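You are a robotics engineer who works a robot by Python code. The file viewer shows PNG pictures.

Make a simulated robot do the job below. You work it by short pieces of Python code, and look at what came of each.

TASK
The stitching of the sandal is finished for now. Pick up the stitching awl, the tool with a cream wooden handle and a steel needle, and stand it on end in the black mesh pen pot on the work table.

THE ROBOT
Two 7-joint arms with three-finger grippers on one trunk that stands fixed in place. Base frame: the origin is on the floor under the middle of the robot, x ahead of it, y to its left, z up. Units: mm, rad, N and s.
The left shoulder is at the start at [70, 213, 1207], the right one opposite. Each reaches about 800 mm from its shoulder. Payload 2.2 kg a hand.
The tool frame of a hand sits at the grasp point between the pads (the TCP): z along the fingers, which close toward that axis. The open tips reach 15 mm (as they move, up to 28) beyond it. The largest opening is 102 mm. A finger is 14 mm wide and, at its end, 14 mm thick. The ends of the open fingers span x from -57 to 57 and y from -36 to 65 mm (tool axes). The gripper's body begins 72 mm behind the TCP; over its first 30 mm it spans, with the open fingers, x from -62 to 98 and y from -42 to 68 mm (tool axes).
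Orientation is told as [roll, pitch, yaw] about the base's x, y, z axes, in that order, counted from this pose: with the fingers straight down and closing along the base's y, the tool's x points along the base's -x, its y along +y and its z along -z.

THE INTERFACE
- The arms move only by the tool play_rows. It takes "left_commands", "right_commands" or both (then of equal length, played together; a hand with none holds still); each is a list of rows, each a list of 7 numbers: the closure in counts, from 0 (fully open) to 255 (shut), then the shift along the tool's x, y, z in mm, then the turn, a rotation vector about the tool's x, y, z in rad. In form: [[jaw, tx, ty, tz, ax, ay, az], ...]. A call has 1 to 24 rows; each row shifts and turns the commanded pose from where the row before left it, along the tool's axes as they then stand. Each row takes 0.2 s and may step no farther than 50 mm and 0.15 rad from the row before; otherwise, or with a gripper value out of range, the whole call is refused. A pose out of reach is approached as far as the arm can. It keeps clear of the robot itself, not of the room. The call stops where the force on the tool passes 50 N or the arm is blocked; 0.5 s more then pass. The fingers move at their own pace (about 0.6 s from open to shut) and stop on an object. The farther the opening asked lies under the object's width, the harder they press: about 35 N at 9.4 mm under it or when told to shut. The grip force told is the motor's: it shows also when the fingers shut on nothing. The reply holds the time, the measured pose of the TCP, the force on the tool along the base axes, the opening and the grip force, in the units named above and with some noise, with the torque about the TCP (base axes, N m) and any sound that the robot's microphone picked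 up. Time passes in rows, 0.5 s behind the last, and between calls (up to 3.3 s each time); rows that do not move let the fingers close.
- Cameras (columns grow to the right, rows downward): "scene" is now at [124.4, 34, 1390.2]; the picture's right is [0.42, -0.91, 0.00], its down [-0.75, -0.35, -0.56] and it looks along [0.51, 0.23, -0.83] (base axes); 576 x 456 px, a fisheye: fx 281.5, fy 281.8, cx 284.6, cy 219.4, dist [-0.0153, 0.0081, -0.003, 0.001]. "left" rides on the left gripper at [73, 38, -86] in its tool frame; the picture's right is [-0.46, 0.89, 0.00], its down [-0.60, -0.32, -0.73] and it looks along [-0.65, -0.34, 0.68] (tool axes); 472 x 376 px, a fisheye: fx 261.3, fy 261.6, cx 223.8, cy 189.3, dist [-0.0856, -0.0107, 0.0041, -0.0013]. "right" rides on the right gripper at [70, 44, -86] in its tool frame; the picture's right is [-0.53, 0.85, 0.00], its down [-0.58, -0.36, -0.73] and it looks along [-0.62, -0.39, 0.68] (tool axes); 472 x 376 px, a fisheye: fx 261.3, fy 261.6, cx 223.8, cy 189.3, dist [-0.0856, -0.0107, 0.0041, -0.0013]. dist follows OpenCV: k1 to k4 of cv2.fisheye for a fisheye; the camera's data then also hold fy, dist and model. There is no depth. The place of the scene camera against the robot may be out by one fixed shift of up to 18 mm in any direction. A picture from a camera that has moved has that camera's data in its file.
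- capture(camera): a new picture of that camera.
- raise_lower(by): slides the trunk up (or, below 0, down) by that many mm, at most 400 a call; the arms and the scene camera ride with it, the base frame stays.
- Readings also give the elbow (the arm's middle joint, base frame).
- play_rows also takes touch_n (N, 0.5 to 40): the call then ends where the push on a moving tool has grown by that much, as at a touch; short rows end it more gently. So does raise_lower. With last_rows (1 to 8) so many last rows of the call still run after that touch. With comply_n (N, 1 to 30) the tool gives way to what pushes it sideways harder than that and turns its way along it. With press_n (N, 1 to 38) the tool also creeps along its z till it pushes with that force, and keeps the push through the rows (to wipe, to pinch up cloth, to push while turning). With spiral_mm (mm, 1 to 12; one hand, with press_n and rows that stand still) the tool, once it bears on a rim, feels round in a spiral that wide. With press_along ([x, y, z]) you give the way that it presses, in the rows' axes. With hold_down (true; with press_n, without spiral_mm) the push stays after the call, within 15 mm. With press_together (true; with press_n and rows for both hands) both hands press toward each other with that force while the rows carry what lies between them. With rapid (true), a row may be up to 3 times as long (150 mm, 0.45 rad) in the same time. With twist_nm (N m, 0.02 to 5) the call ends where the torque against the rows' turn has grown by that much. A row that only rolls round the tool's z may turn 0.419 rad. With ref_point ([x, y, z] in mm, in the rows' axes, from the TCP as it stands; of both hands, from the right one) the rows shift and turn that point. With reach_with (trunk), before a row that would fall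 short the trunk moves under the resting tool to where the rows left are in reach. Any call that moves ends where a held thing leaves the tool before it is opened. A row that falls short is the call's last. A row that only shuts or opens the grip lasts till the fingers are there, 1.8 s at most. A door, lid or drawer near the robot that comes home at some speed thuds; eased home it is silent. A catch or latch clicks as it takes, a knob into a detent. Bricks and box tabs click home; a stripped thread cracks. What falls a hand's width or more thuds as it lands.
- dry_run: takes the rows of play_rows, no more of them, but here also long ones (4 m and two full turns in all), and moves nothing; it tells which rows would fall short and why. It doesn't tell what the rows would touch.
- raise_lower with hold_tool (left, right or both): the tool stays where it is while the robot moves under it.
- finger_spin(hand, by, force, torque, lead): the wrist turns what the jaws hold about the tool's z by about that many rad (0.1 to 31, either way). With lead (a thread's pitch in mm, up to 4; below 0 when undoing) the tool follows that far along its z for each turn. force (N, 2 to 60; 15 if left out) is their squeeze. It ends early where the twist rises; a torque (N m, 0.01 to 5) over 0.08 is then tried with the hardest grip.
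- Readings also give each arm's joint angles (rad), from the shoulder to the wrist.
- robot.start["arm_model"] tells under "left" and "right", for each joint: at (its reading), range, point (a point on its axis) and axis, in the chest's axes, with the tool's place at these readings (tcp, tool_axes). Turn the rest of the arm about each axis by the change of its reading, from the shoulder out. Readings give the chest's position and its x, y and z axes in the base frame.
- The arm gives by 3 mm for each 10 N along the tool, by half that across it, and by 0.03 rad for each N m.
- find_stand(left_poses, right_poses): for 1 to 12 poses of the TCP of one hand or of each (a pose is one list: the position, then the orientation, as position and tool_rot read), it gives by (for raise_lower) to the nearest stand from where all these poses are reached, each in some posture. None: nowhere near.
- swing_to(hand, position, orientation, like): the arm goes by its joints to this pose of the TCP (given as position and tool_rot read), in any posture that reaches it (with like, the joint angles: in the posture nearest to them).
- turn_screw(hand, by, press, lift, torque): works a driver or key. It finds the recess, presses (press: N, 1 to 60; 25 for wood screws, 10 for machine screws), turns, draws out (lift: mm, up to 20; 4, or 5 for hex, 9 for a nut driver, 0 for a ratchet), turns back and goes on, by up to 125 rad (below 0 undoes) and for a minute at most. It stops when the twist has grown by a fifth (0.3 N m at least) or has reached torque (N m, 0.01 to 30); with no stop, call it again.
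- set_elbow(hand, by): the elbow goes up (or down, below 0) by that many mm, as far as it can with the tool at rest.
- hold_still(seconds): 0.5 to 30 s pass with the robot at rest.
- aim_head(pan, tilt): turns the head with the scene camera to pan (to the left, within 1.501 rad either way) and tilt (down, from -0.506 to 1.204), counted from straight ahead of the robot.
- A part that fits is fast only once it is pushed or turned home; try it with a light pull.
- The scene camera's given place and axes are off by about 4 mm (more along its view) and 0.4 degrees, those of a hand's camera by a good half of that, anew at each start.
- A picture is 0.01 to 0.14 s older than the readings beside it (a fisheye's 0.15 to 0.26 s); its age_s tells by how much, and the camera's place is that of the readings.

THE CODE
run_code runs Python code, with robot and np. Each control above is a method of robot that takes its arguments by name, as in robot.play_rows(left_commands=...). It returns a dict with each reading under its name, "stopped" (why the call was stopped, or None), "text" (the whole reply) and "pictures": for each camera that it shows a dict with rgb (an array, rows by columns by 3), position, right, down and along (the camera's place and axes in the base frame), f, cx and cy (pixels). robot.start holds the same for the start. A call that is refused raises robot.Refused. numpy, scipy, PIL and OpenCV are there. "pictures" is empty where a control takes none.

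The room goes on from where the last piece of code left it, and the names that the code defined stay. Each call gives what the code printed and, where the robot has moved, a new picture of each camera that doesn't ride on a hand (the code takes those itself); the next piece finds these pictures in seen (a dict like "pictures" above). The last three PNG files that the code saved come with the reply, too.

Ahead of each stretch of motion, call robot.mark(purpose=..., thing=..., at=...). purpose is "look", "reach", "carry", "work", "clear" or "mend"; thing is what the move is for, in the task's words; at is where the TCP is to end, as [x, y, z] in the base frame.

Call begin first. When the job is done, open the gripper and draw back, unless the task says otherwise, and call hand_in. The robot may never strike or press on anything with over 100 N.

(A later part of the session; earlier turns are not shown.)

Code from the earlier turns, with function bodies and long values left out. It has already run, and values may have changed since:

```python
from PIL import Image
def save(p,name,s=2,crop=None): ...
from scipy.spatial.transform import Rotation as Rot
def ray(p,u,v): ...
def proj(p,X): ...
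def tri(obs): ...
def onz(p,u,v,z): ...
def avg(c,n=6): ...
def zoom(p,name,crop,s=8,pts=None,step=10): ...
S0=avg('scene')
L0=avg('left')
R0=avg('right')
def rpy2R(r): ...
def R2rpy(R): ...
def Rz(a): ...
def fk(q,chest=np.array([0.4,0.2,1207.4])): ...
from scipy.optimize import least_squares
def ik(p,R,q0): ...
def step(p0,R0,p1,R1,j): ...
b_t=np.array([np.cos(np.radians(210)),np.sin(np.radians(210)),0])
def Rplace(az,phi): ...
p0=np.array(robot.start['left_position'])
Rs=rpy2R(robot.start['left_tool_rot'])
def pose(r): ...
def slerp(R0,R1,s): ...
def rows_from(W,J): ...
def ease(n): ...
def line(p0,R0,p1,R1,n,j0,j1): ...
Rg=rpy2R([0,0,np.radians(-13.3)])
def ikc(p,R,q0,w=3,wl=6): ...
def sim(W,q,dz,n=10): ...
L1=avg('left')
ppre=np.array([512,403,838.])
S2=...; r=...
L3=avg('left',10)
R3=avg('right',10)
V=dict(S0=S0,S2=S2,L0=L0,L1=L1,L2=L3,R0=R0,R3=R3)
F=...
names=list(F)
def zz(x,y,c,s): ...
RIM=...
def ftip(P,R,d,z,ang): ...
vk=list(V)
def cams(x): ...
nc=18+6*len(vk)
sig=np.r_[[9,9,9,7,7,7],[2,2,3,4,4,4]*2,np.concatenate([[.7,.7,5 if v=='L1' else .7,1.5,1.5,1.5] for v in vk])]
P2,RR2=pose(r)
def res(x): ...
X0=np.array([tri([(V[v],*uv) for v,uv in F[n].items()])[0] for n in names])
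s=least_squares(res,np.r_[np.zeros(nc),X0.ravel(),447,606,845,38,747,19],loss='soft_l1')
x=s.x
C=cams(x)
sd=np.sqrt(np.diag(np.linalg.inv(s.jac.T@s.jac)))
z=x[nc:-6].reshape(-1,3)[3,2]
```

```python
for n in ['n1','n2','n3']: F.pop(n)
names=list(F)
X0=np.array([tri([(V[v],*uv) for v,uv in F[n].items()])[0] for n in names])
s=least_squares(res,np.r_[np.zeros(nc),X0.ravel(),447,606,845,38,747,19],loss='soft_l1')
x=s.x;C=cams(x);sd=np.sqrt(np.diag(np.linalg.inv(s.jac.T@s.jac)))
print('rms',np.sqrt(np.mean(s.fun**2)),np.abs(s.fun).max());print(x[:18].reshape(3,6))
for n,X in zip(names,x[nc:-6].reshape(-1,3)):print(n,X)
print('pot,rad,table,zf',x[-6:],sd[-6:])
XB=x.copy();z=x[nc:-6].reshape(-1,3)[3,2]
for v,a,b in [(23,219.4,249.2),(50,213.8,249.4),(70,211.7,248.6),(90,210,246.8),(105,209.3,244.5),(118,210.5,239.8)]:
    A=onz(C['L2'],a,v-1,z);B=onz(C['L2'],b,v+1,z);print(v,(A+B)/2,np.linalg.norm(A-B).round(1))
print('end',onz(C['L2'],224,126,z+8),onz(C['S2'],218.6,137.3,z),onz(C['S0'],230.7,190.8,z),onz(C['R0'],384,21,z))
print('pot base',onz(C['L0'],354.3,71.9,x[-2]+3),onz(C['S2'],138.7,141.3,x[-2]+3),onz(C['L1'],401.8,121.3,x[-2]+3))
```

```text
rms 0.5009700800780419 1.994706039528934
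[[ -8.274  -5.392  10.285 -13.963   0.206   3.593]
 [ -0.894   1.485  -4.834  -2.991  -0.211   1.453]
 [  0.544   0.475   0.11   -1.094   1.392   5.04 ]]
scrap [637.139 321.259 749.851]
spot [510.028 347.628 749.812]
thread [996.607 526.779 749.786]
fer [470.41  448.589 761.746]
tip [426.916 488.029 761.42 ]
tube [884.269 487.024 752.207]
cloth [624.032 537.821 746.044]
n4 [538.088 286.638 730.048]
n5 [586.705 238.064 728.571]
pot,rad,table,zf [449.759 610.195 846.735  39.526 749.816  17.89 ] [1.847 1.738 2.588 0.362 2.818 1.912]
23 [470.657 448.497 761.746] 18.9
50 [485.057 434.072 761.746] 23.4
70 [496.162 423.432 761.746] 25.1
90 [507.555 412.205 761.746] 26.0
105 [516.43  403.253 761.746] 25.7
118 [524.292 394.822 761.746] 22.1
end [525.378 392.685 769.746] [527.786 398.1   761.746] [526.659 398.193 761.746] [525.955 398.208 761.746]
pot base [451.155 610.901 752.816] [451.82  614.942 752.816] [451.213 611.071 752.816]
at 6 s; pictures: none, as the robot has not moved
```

```python
p,R=pose(r);p=(p+ppre)/2;R=slerp(R,Rg,.5)
Rg=rpy2R([0,0,np.radians(-14.8)]);pg=np.array([513.8,405.9,779])
robot.mark(purpose='reach',thing='stitching awl',at=pg.tolist())
r=robot.play_rows(left_commands=line(p,R,pg,Rg,7,120,120))
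def show(r): print(r['stopped'],'\n'+'\n'.join(l for l in r['text'].split('\n') if not l.startswith(('right','chest ax','head','trunk'))))
show(r)
L4=avg('left');S4=avg('scene');save(L4,'l.png',2);zoom(S4,'s.png',(120,80,260,180),7)
```

```text
None 
time: 7.5
left_position: [514.0, 407.8, 778.6]
left_tool_rot: [-0.005, -0.003, -0.254]
left_ft_force: [0.0, 0.2, 0.0]
left_ft_torque: [0.02, -0.01, -0.02]
left_opening: 51.8
left_gripper_force: 0.0
left_joint angles: [-0.979, 2.297, 0.489, 1.372, 2.129, -1.101, -0.079]
left_elbow: [260.5, 430.5, 1101.9]
left joints allow a turn about the tool's z of: [2.967, -3.316]
chest position: [0.5, -0.4, 1006.1]
at 8 s; pictures: scene, l.png, s.png
```

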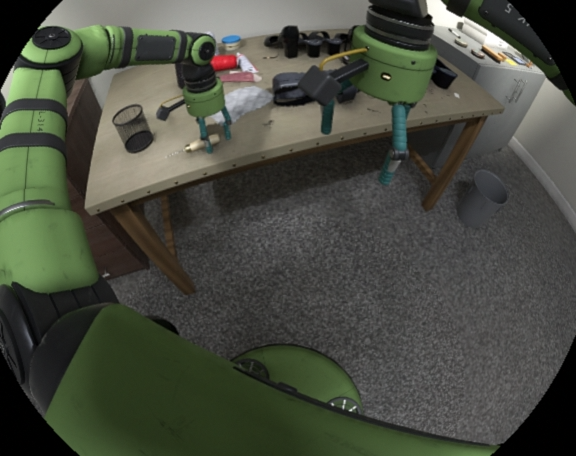

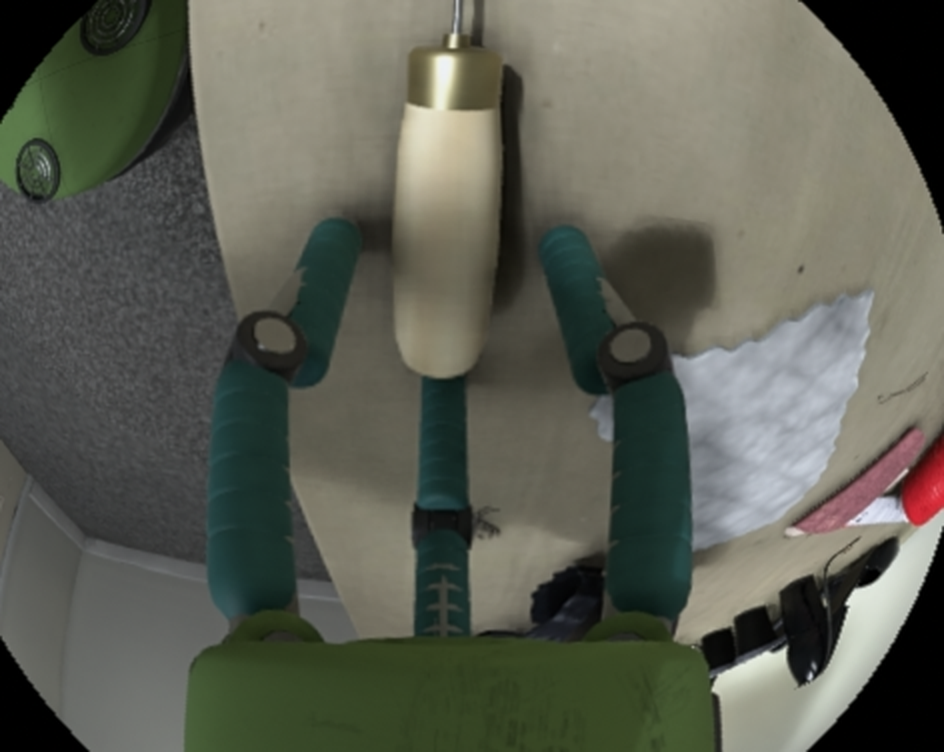

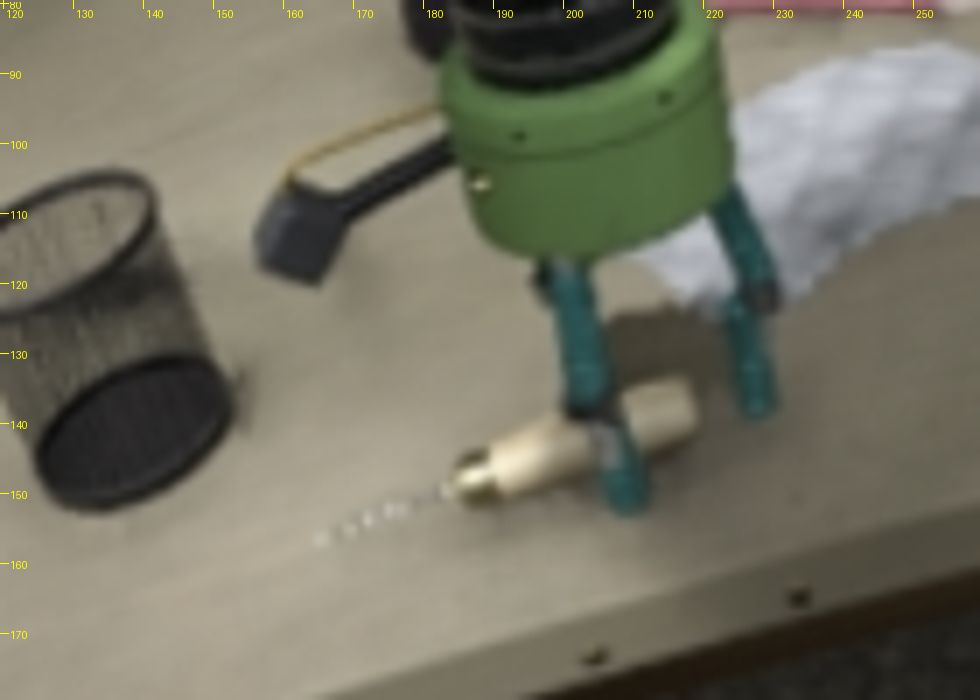

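```python
def cal(p,k):
    p=dict(p);m=XB['SLR'.index(k)*6:][:6];M=np.c_[p['right'],p['down'],p['along']]
    p['position']=p['position']+M@m[:3];M=M@Rot.from_rotvec(m[3:]/1000).as_matrix();p['right'],p['down'],p['along']=M.T;return p
c4=cal(L4,'L');c2=cal(L3,'L')
print('spot',tri([(c2,366.7,97),(c4,400.2,134.3)]))
print('scrap',tri([(c2,240.5,214.5),(c4,243.5,260.5)]))
for z in [757,760,763]:
    print(z,np.linalg.norm(onz(c4,203.7,39,z)-onz(c4,250.7,41,z)),np.linalg.norm(onz(c2,219.4,22,z)-onz(c2,249.2,24,z)),onz(c4,227.2,40,z),onz(c2,234.2,23,z))
print(onz(c4,221,189,769),onz(c4,222.5,130,761))
zoom(L4,'l.png',(150,0,300,210),5)
```

```text
spot (array([591.252, 504.054, 743.72 ]), [0.0, 0.0])
scrap (array([642.278, 318.073, 745.811]), [0.3, 0.3])
757 19.979781670788583 19.496815592154327 [471.644 447.932 757.   ] [472.715 447.933 757.   ]
760 19.437221179893484 19.160263145729857 [471.084 448.403 760.   ] [472.276 448.15  760.   ]
763 18.894660688998385 18.823710699305547 [470.525 448.874 763.   ] [471.838 448.368 763.   ]
[528.791 391.77  769.   ] [504.199 415.424 761.   ]
at 8 s; pictures: l.png
```

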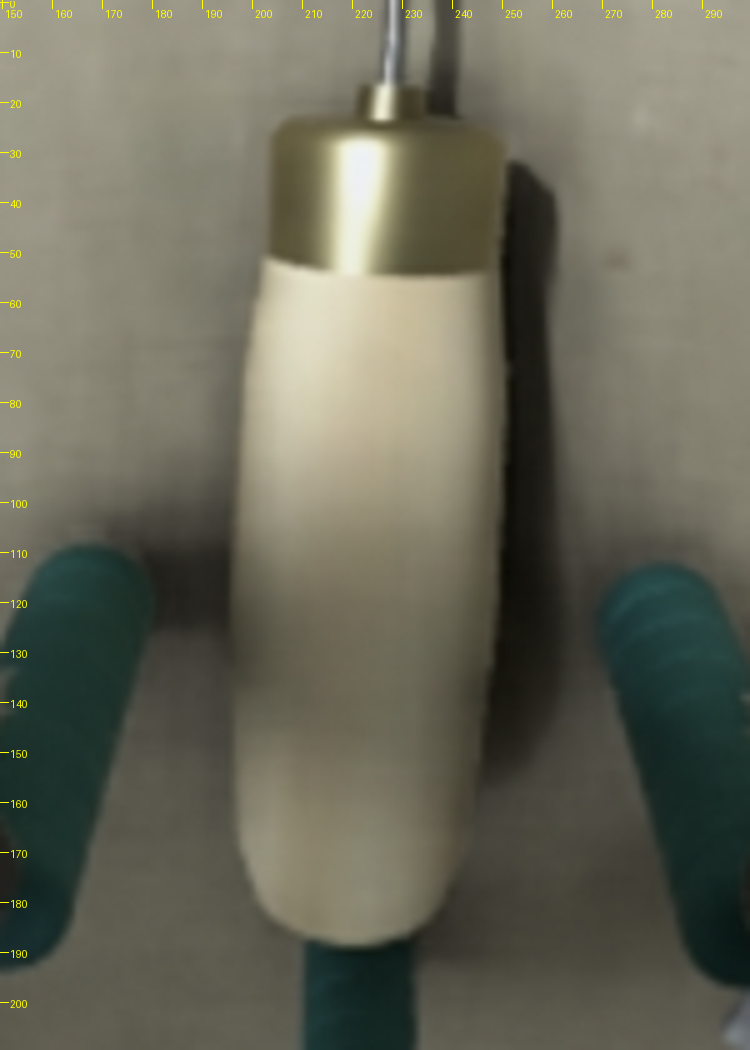

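```python
pg=pg+[0,0,-1.5]
robot.mark(purpose='reach',thing='stitching awl',at=pg.tolist())
r=robot.play_rows(left_commands=[[140,0,0,1,0,0,0],[160,0,0,.5,0,0,0],[178,0,0,0,0,0,0],[195,0,0,0,0,0,0]])
show(r)
L5=avg('left');S5=avg('scene');save(L5,'l.png',2);zoom(S5,'s.png',(120,80,260,180),7)
```

```text
None 
time: 8.9
left_position: [513.2, 406.3, 778.0]
left_tool_rot: [0.0, -0.003, -0.262]
left_ft_force: [-0.2, 0.7, 2.3]
left_mean force: [-0.18, 0.55, 2.27]
left_ft_torque: [0.02, 0.05, 0.01]
left_opening: 26.6
left_gripper_force: 15.3
left_joint angles: [-0.977, 2.299, 0.489, 1.374, 2.126, -1.1, -0.08]
left_elbow: [257.5, 427.8, 1102.8]
left joints allow a turn about the tool's z of: [2.967, -3.316]
chest position: [0.2, -0.7, 1006.1]
at 9 s; pictures: scene, l.png, s.png
```

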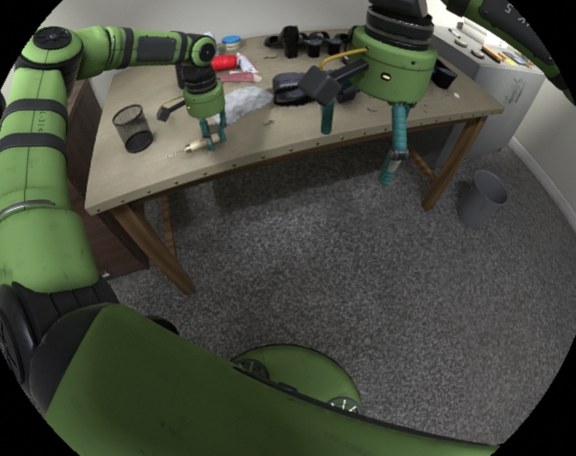

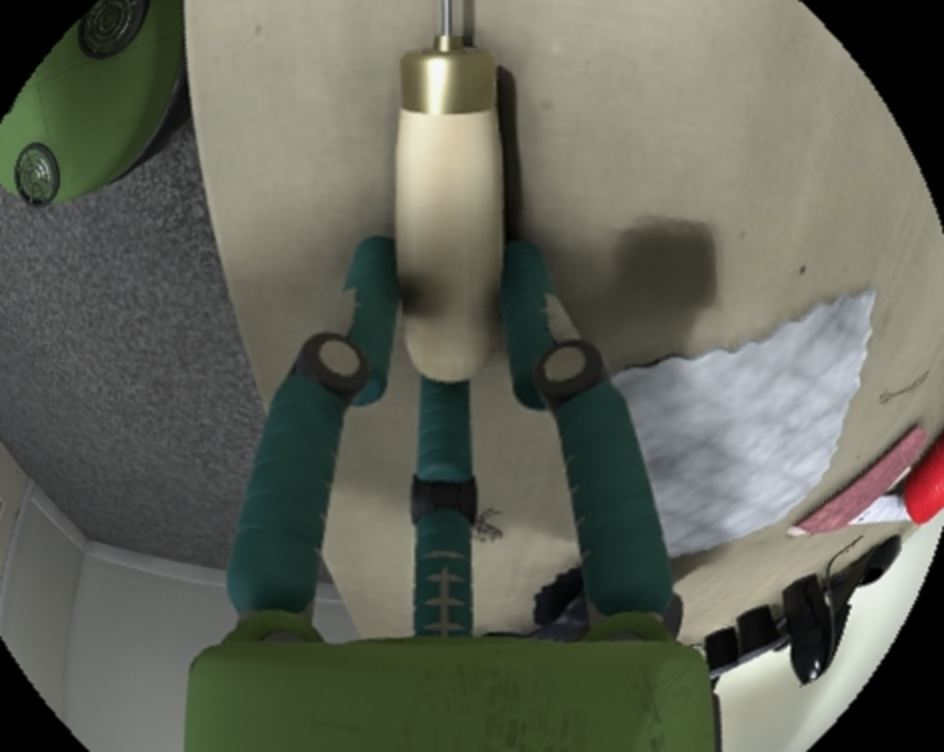

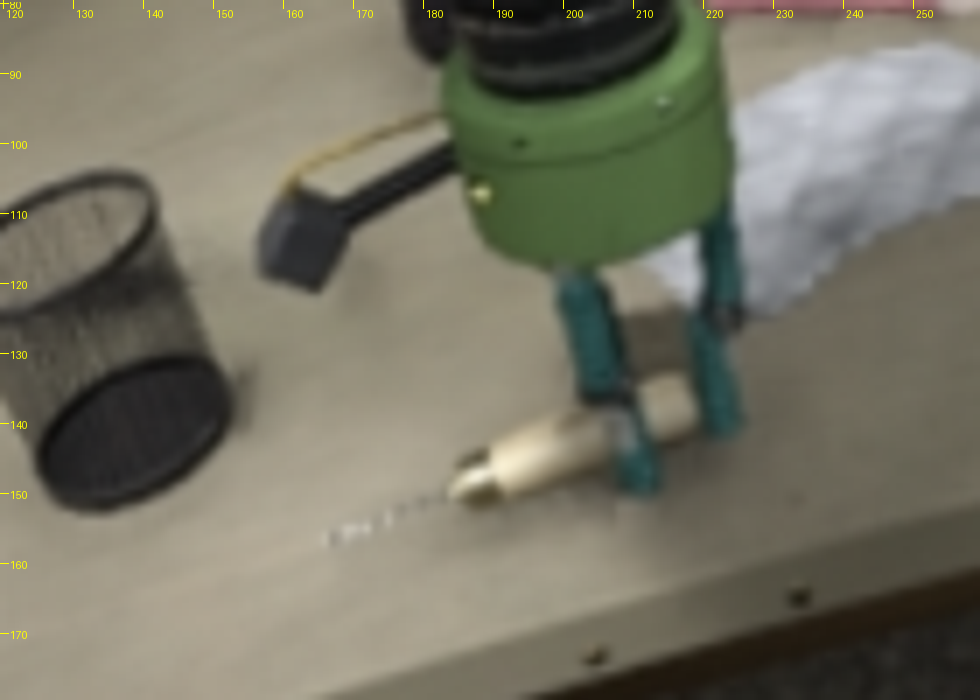

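```python
pot=np.array([450,610.5]);ZR=846.7;RAD=39.5
ez=np.array([0,0,1.]);tip_t=-121.5*b_t+17*ez
az=np.radians(-5);phi=np.radians(12);Rp=Rplace(az,phi);h=np.array([np.cos(az),np.sin(az),0])
ph=np.r_[pot,ZR+8]-4*h-Rp@tip_t;print(ph)
def bez(P,t): return (1-t)**3*P[0]+3*(1-t)**2*t*P[1]+3*(1-t)*t*t*P[2]+t**3*P[3]
n=23;u=np.linspace(0,1,n+1);s_=ease(n);sr=(1-np.cos(np.pi*np.clip((u-.12)/.78,0,1)))/2
PB=[pg,pg+[0,0,170],ph+[0,-15,75],ph]
W=[(bez(PB,t),slerp(Rg,Rp,a)) for t,a in zip(s_,sr)]
for P,R in W:
    T=P+R@tip_t;cm=P+R@np.array([85,44,-90]);print(P.round(),T.round(),round(np.linalg.norm(T[:2]-pot)),cm.round(),round(np.linalg.norm(cm[:2]-pot)))
rows=rows_from(W,[204]*(n+1));print(np.linalg.norm(np.array(rows)[:,1:4],axis=1).max(),np.linalg.norm(np.array(rows)[:,4:],axis=1).max())
print(robot.dry_run(left_commands=rows+[[204,*(Rp.T@[0,0,-105.]).tolist(),0,0,0]])['text'])
```

```text
[454.615 610.096 977.079]
[514. 406. 778.] [428. 492. 760.] 121 [443. 470. 868.] 141
[514. 406. 780.] [428. 492. 763.] 121 [443. 470. 870.] 141
[514. 406. 787.] [428. 492. 770.] 121 [443. 470. 877.] 140
[514. 407. 798.] [427. 492. 781.] 120 [442. 471. 888.] 140
[513. 409. 814.] [426. 494. 795.] 119 [440. 473. 902.] 138
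[512. 413. 832.] [425. 496. 809.] 117 [435. 477. 917.] 134
[510. 419. 853.] [422. 499. 824.] 115 [428. 483. 933.] 129
[507. 428. 876.] [419. 505. 838.] 110 [418. 492. 947.] 123
[503. 440. 899.] [416. 512. 851.] 104 [406. 503. 960.] 116
[499. 455. 921.] [413. 521. 863.] 97 [394. 517. 971.] 109
[493. 473. 942.] [411. 532. 872.] 88 [381. 531. 978.] 105
[487. 492. 961.] [411. 544. 880.] 77 [369. 546. 982.] 103
[481. 512. 977.] [412. 556. 885.] 67 [359. 561. 981.] 103
[475. 532. 988.] [415. 567. 888.] 56 [351. 574. 978.] 105
[470. 551. 997.] [419. 578. 888.] 45 [346. 586. 971.] 107
[ 465.  567. 1001.] [424. 587. 887.] 35 [343. 595. 962.] 108
[ 461.  581. 1002.] [429. 595. 884.] 26 [342. 602. 951.] 108
[ 459.  591. 1000.] [435. 600. 880.] 18 [343. 607. 940.] 107
[457. 599. 996.] [440. 604. 874.] 12 [344. 610. 929.] 106
[456. 604. 991.] [444. 607. 869.] 8 [346. 612. 919.] 104
[455. 607. 985.] [446. 608. 863.] 5 [347. 613. 911.] 103
[455. 609. 981.] [446. 610. 859.] 4 [347. 614. 906.] 103
[455. 610. 978.] [446. 611. 856.] 4 [347. 615. 903.] 103
[455. 610. 977.] [446. 611. 855.] 4 [347. 615. 902.] 103
28.02559448749333 0.13130614780192565
every row is in reach
at 9 s; pictures: scene
```

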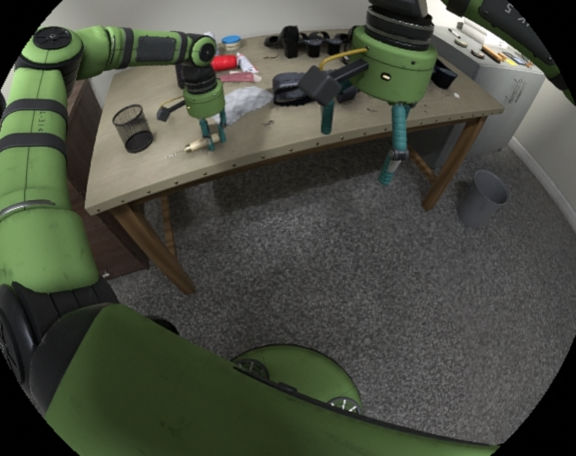

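```python
robot.mark(purpose='carry',thing='stitching awl',at=[454.6,610,877])
r=robot.play_rows(left_commands=rows);show(r)
L6=avg('left');S6=avg('scene',10);save(L6,'l.png',2)
P,R=pose(r);th=np.linspace(0,2*np.pi,24,endpoint=False)
rim=np.c_[pot[0]+RAD*np.cos(th),pot[1]+RAD*np.sin(th),ZR+0*th]
zoom(S6,'s.png',(50,30,180,165),7,proj(cal(S6,'S'),np.r_[rim,[P+R@tip_t,P+R@(17*ez+14.5*b_t)]]))
```

```text
None 
time: 13.9
left_position: [455.7, 611.8, 975.4]
left_tool_rot: [-1.17, -1.012, 1.14]
left_ft_force: [-0.2, -0.8, 0.0]
left_ft_torque: [-0.01, -0.01, -0.02]
left_opening: 26.1
left_gripper_force: 26.7
left_joint angles: [0.079, 0.927, 0.949, 1.562, 1.464, -1.232, -0.084]
left_elbow: [99.3, 467.8, 848.3]
left joints allow a turn about the tool's z of: [2.793, -3.142]
chest position: [0.6, -0.5, 1006.1]
at 14 s; pictures: scene, l.png, s.png
```

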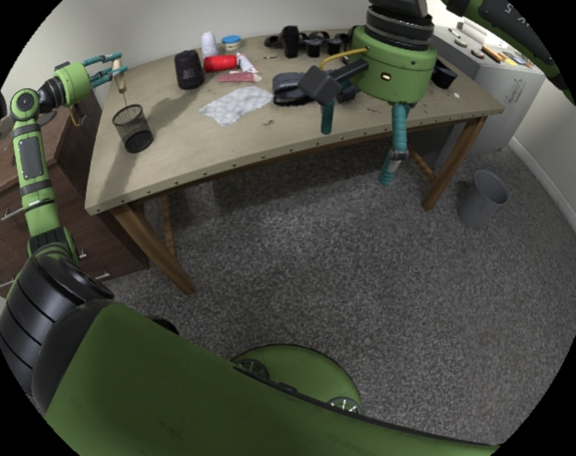

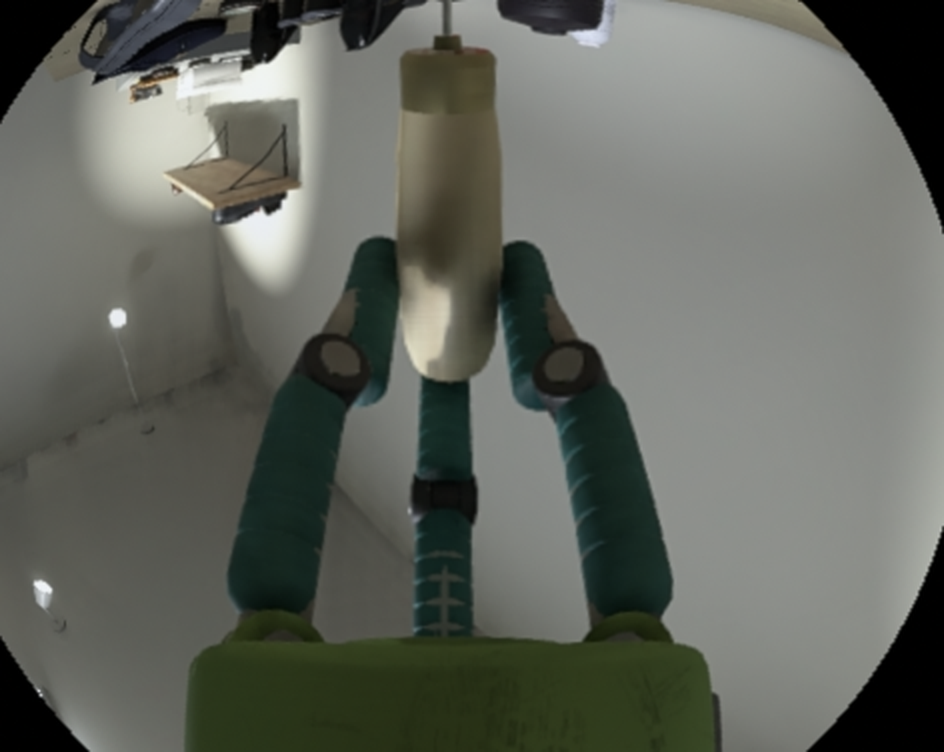

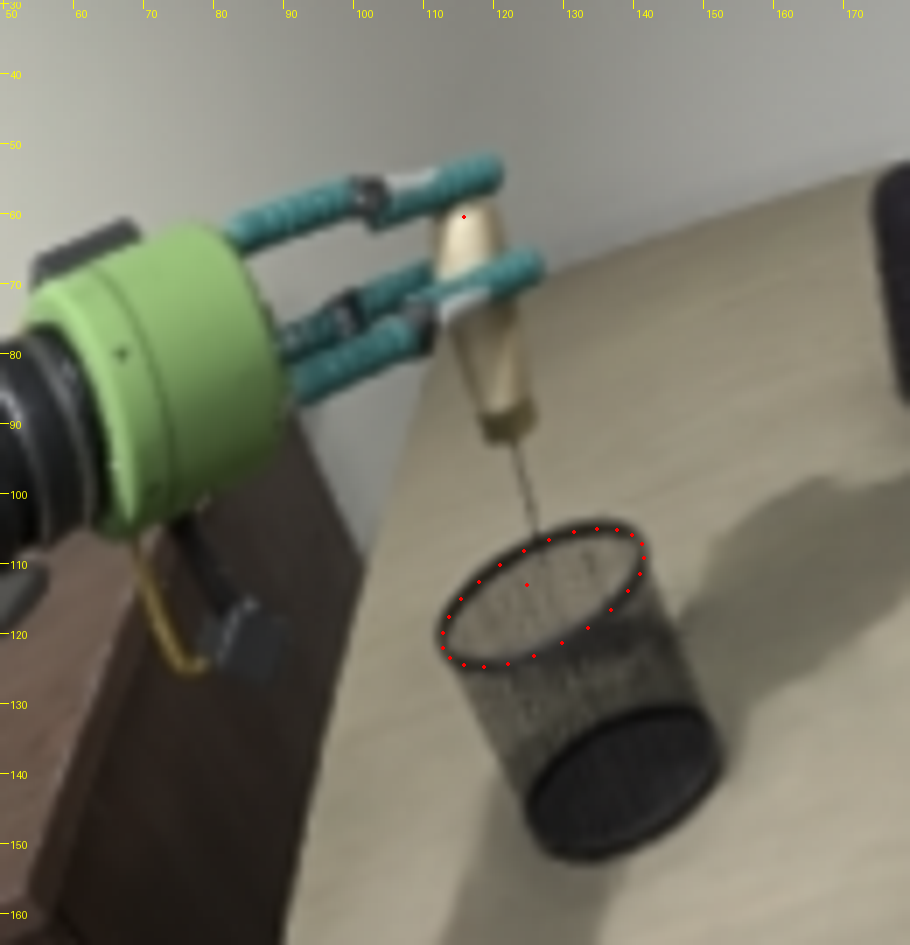

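```python
S7=avg('scene',16);L7=avg('left')
P,R=(pose(r)[0]+ph)/2,slerp(pose(r)[1],Rp,.5)
print(Rot.from_matrix(pose(r)[1].T@Rp).as_rotvec())
c7=cal(S7,'S')
pts=[P+R@(17*ez+a*b_t) for a in [14.5,-56,-69,-121.5]]+[ftip(P,R,20.1,20,a) for a in (-30,90,210)]
zoom(S7,'s.png',(95,45,155,130),12,proj(c7,np.array(pts)))
nrm=R@np.cross(b_t,ez)
for uv in [(116.3,59),(122.2,89.7),(123.2,93.5),(126.3,106.5)]:
    d=ray(c7,*uv);X=c7['position']+d*((P-c7['position'])@nrm)/(d@nrm);t=R.T@(X-P);print(uv,X,t@b_t,t[2])
```

```text
[ 0.001  0.002 -0.001]
(116.3, 59) [476.957 609.046 989.005] 17.025487652909238 18.759582644850898
(122.2, 89.7) [463.928 610.225 911.567] -61.44224278944225 22.02097492756864
(123.2, 93.5) [462.718 610.336 901.267] -71.77023080044005 22.96805127473778
(126.3, 106.5) [457.355 610.823 865.923] -107.46198480359325 25.02922098968508
at 14 s; pictures: s.png
```

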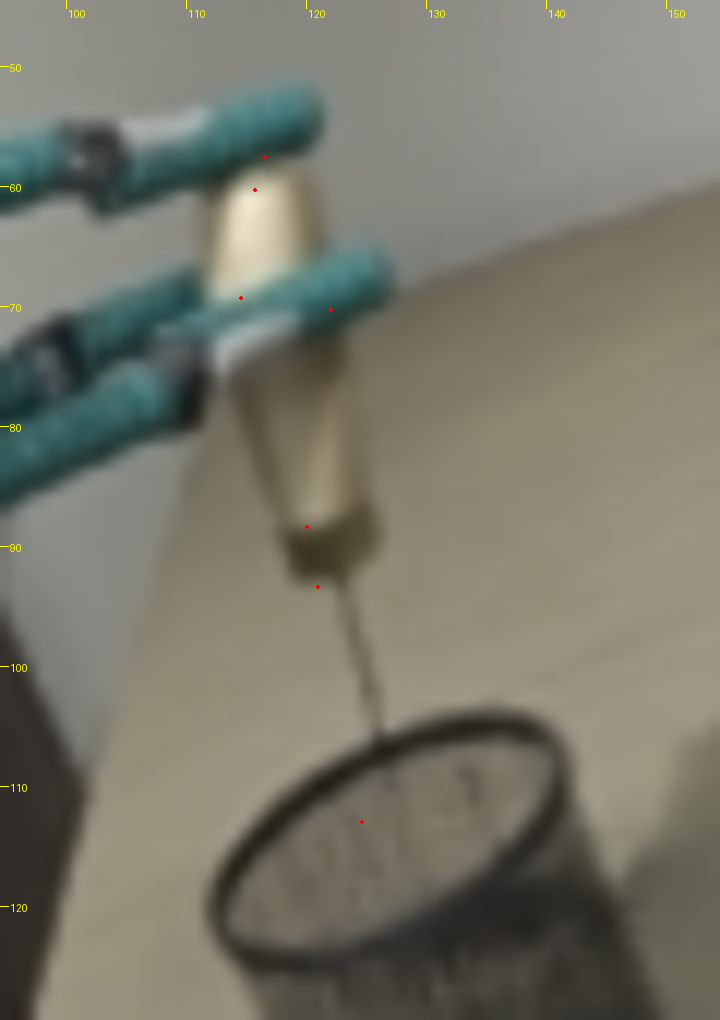

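```python
pm=ph-6*h+[0,0,-80]
robot.mark(purpose='carry',thing='stitching awl',at=[448.6,610.6,877])
r=robot.play_rows(left_commands=line(ph,Rp,pm,Rp,7,204,204));show(r)
L8=avg('left');S8=avg('scene',10);save(L8,'l.png',2)
zoom(S8,'s.png',(60,50,180,175),7,proj(cal(S8,'S'),rim))
zoom(L8,'l2.png',(90,0,360,210),4,proj(cal(L8,'L'),rim),step=20)
```

```text
None 
time: 15.6
left_position: [449.8, 613.2, 896.5]
left_tool_rot: [-1.17, -1.012, 1.14]
left_ft_force: [-0.2, -0.1, -0.7]
left_ft_torque: [-0.02, 0.03, -0.01]
left_opening: 26.1
left_gripper_force: 26.6
left_joint angles: [0.021, 0.763, 0.981, 1.541, 1.468, -1.201, -0.272]
left_elbow: [88.4, 440.1, 804.5]
left joints allow a turn about the tool's z of: [2.618, -3.316]
chest position: [0.5, -0.4, 1006.1]
at 16 s; pictures: scene, l.png, s.png, l2.png
```

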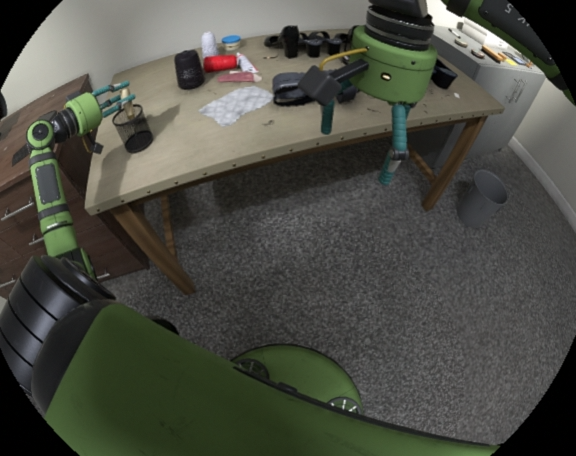

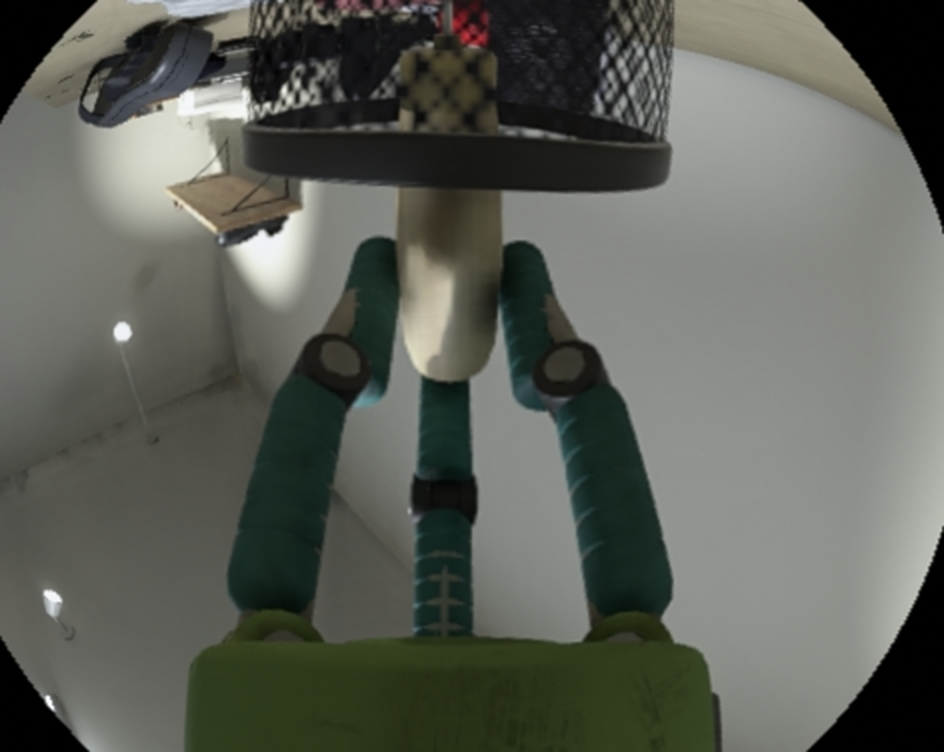

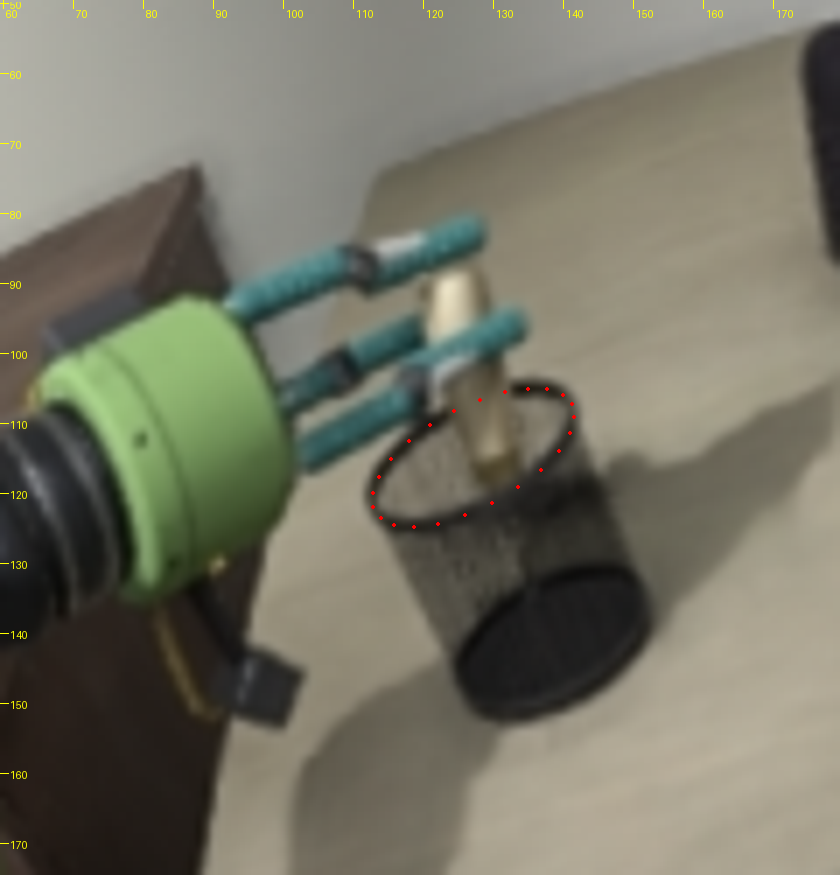

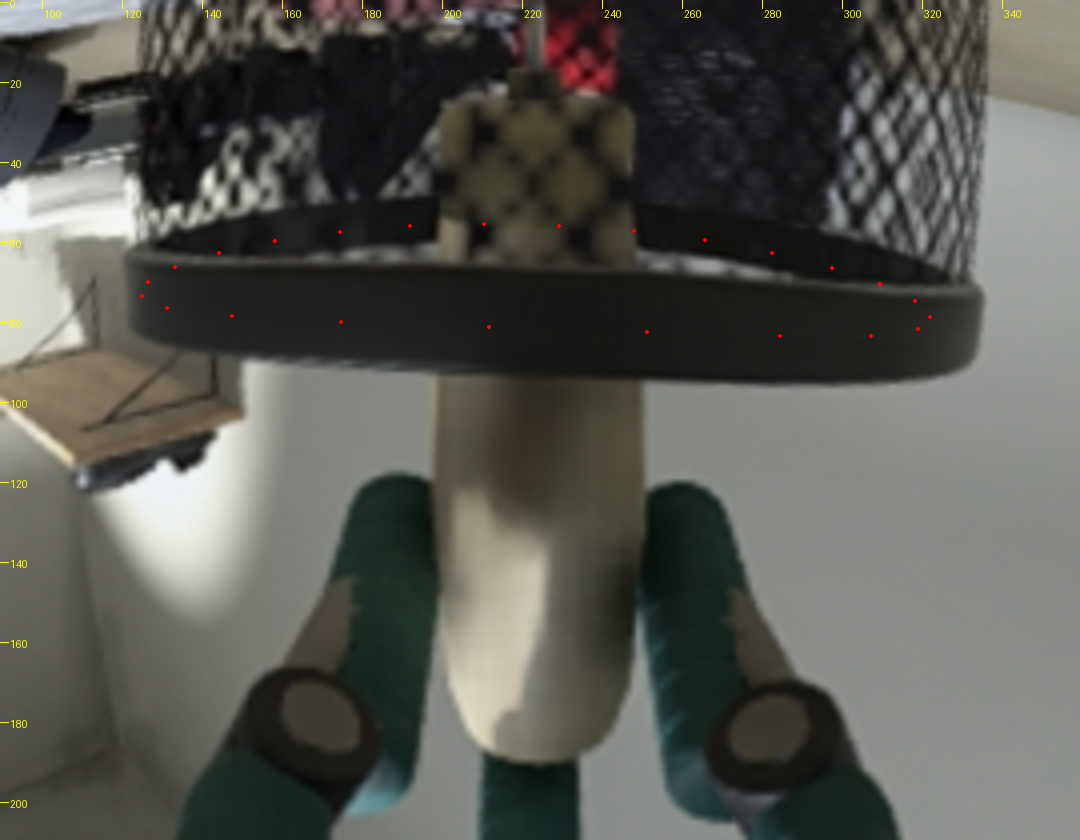

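```python
pf=pm+[0,2,-21]
robot.mark(purpose='carry',thing='stitching awl',at=pf.tolist())
r=robot.play_rows(left_commands=line(pm,Rp,pf,Rp,7,204,204),touch_n=1.5);show(r)
L9=avg('left');S9=avg('scene',10);save(L9,'l.png',2)
zoom(S9,'s.png',(60,50,180,175),7,proj(cal(S9,'S'),rim))
```

```text
stopped in row 7 (left hand): the force on the tool changed by as much as was asked; the commanded pose now lies on the row's line, as far along as the tool got 
time: 17.5
left_position: [450.5, 614.1, 878.7]
left_tool_rot: [-1.17, -1.012, 1.14]
left_ft_force: [-0.1, 0.1, -0.5]
left_ft_torque: [-0.02, 0.0, -0.01]
left_opening: 26.1
left_gripper_force: 26.9
left_joint angles: [0.016, 0.733, 0.979, 1.522, 1.471, -1.19, -0.319]
left_elbow: [87.8, 434.4, 798.1]
left joints allow a turn about the tool's z of: [2.618, -3.316]
chest position: [0.5, -0.6, 1006.1]
stopped in row 7 (left hand): the force on the tool changed by as much as was asked; the commanded pose now lies on the row's line, as far along as the tool got
at 18 s; pictures: scene, l.png, s.png
```

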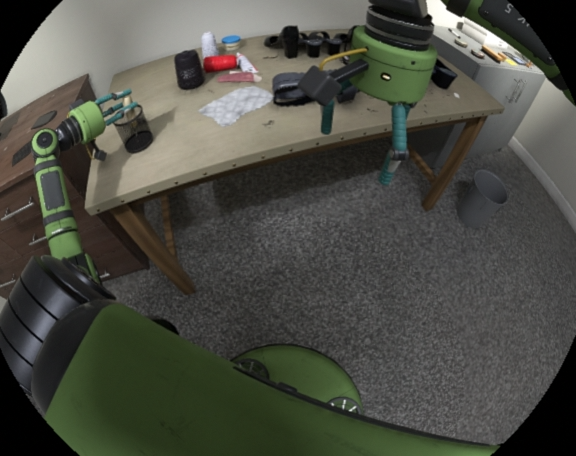

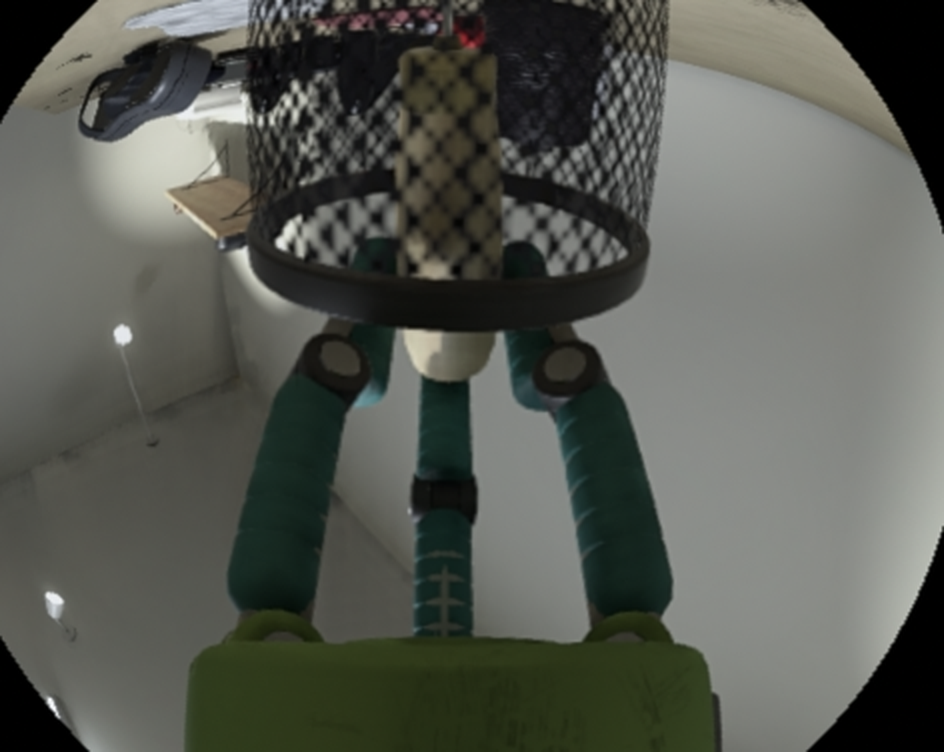

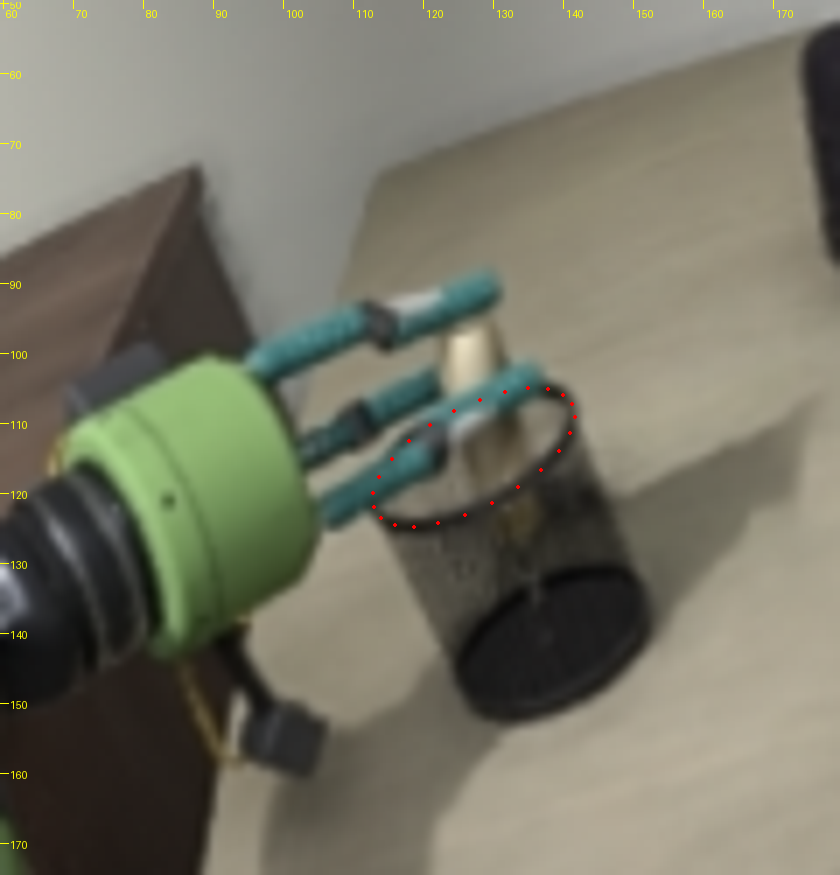

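```python
P,R=pose(r);pout=P-95*h+[0,-25,85]
robot.mark(purpose='clear',thing='stitching awl',at=pout.tolist())
r=robot.play_rows(left_commands=[[175,0,0,0,0,0,0],[148,0,0,0,0,0,0]]);show(r)
L10=avg('left');S10=avg('scene',10);save(L10,'l.png',2)
zoom(S10,'s.png',(60,50,180,175),7,proj(cal(S10,'S'),rim))
rows=line(P,R,pout,R,8,148,148)
for w,j in zip(rows,[148,148,148,125,90,55,20,0]): w[0]=j
print(robot.dry_run(left_commands=rows)['text'])
```

```text
None 
time: 18.3
left_position: [450.5, 614.1, 878.6]
left_tool_rot: [-1.169, -1.012, 1.139]
left_ft_force: [1.1, -0.3, 0.0]
left_mean force: [0.3, 0.07, 0.57]
left_ft_torque: [0.01, -0.01, 0.03]
left_opening: 40.2
left_gripper_force: 0.0
left_joint angles: [0.016, 0.731, 0.979, 1.524, 1.471, -1.19, -0.319]
left_elbow: [87.8, 434.4, 798.1]
left joints allow a turn about the tool's z of: [2.618, -3.316]
chest position: [0.5, -0.5, 1006.1]
every row is in reach
at 18 s; pictures: scene, l.png, s.png
```

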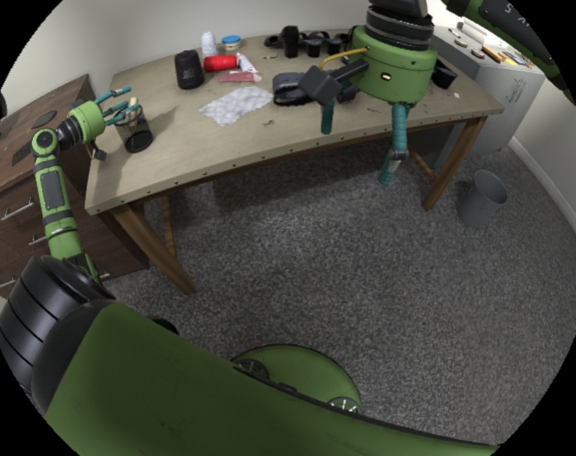

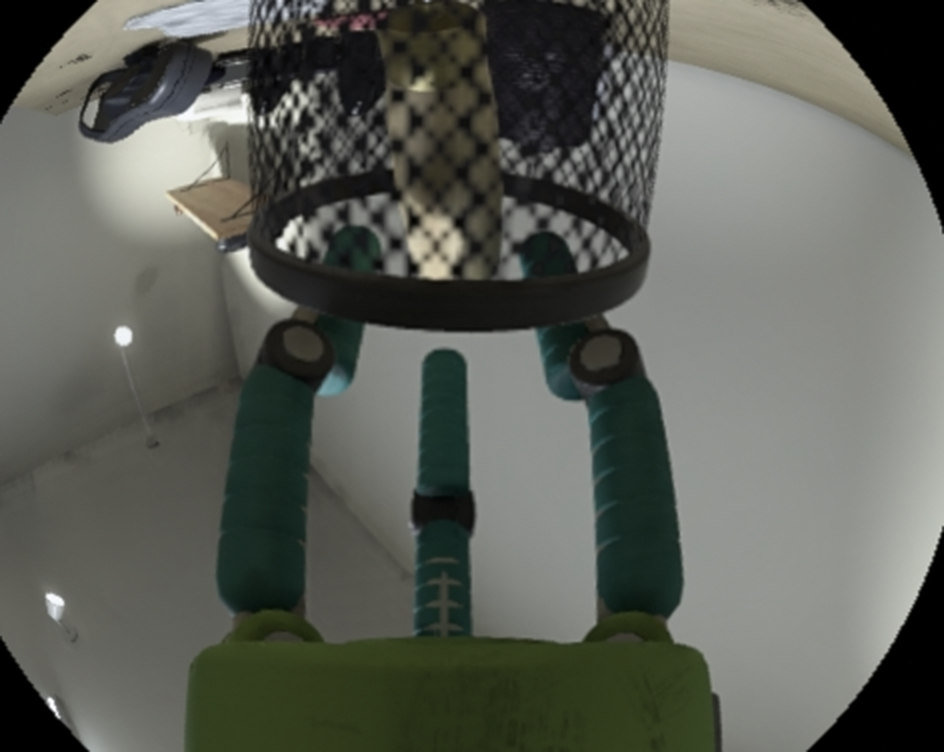

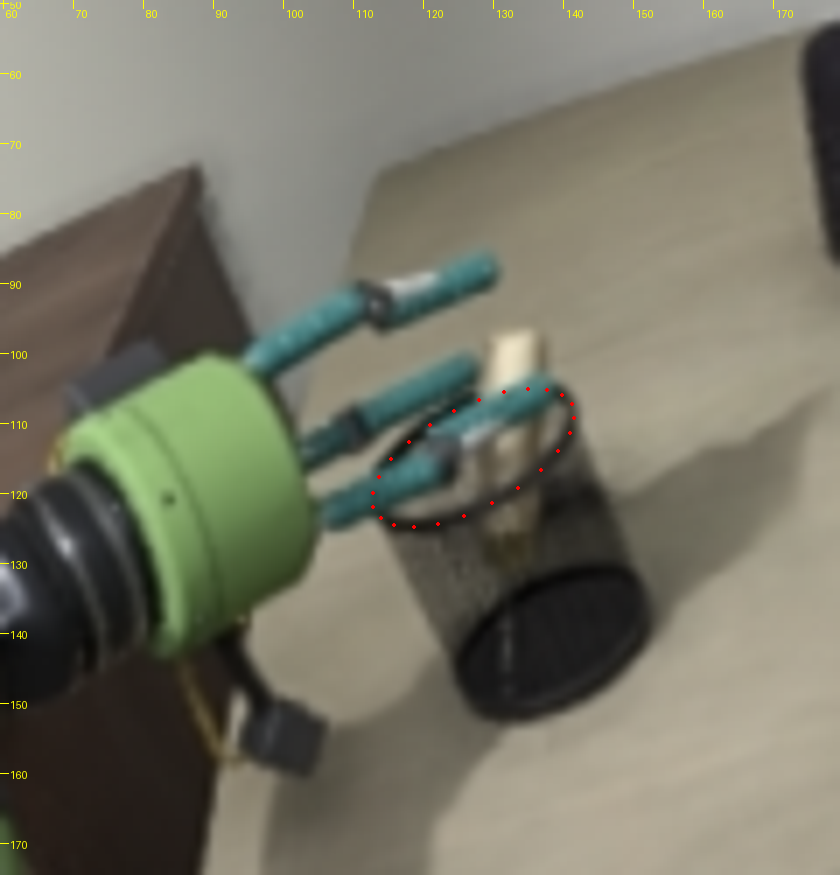

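```python
pout=P-100*h+[0,0,90]
rows=line(P,R,pout,R,8,148,148)
for w,j in zip(rows,[148,148,148,130,95,60,25,0]): w[0]=j
dr=robot.dry_run(left_commands=rows)['text'];print(dr)
if 'every row' in dr:
    robot.mark(purpose='clear',thing='stitching awl',at=pout.tolist())
    r=robot.play_rows(left_commands=rows);show(r)
    L11=avg('left');S11=avg('scene',10);save(L11,'l.png',2)
    zoom(S11,'s.png',(90,80,180,165),10,proj(cal(S11,'S'),rim))
```

```text
every row is in reach
None 
time: 20.4
left_position: [349.5, 622.9, 968.9]
left_tool_rot: [-1.167, -1.012, 1.138]
left_ft_force: [0.0, 0.4, -0.3]
left_ft_torque: [-0.02, 0.01, -0.02]
left_opening: 99.9
left_gripper_force: 0.1
left_joint angles: [-0.134, 0.831, 1.34, 1.665, 1.573, -1.454, -0.14]
left_elbow: [50.2, 455.0, 825.4]
left joints allow a turn about the tool's z of: [2.793, -3.142]
chest position: [0.5, -0.5, 1006.1]
at 20 s; pictures: scene, l.png, s.png
```

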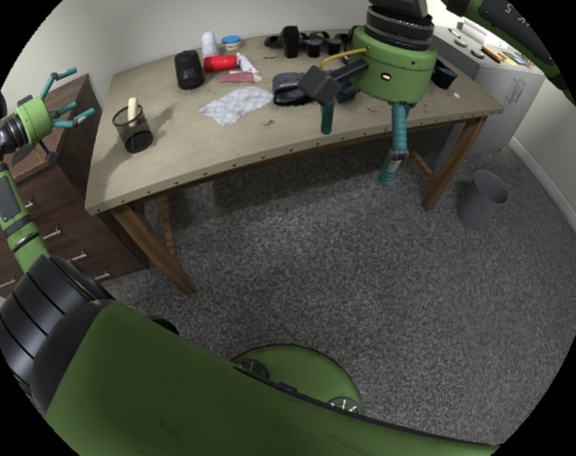

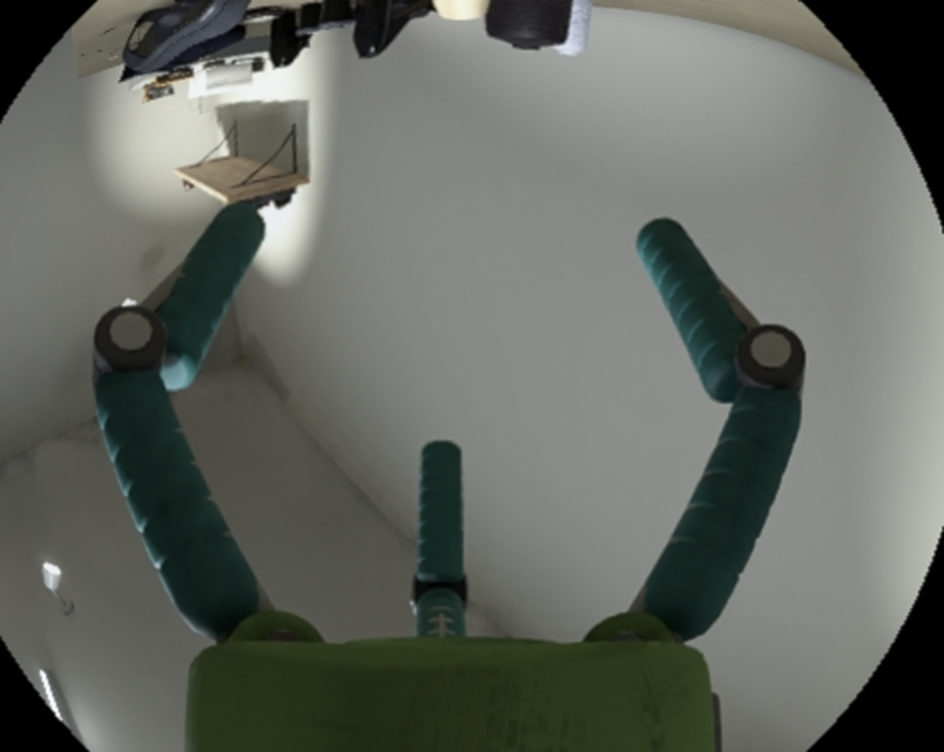

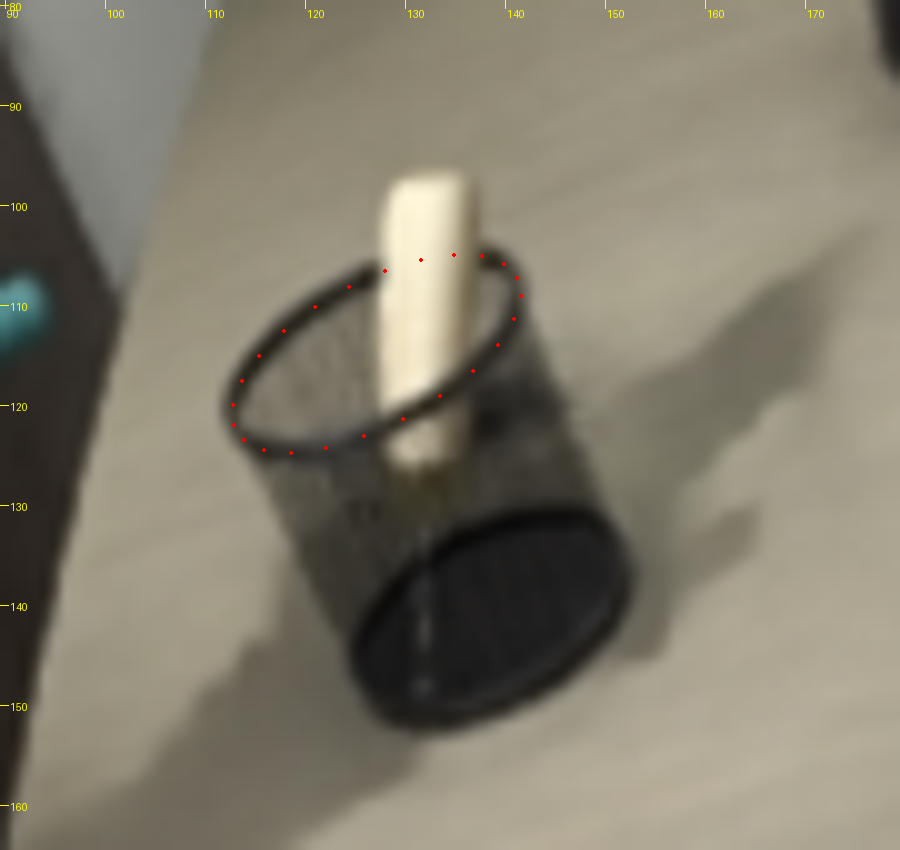

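```python
r=robot.hold_still(seconds=1.0)
S12=avg('scene',10);L12=avg('left')
zoom(S12,'s.png',(90,80,180,165),10,proj(cal(S12,'S'),rim))
im=np.vstack([S2['rgb'][20:200,80:510],S12['rgb'][20:200,80:510]])
Image.fromarray(im).resize((1290,1080),Image.BICUBIC).save('cmp.png')
print(np.abs(S12['rgb'][90:155,108:156].astype(float)-S11['rgb'][90:155,108:156]).mean())
```

```text
1.182371794871795
at 21 s; pictures: scene, s.png, cmp.png
```

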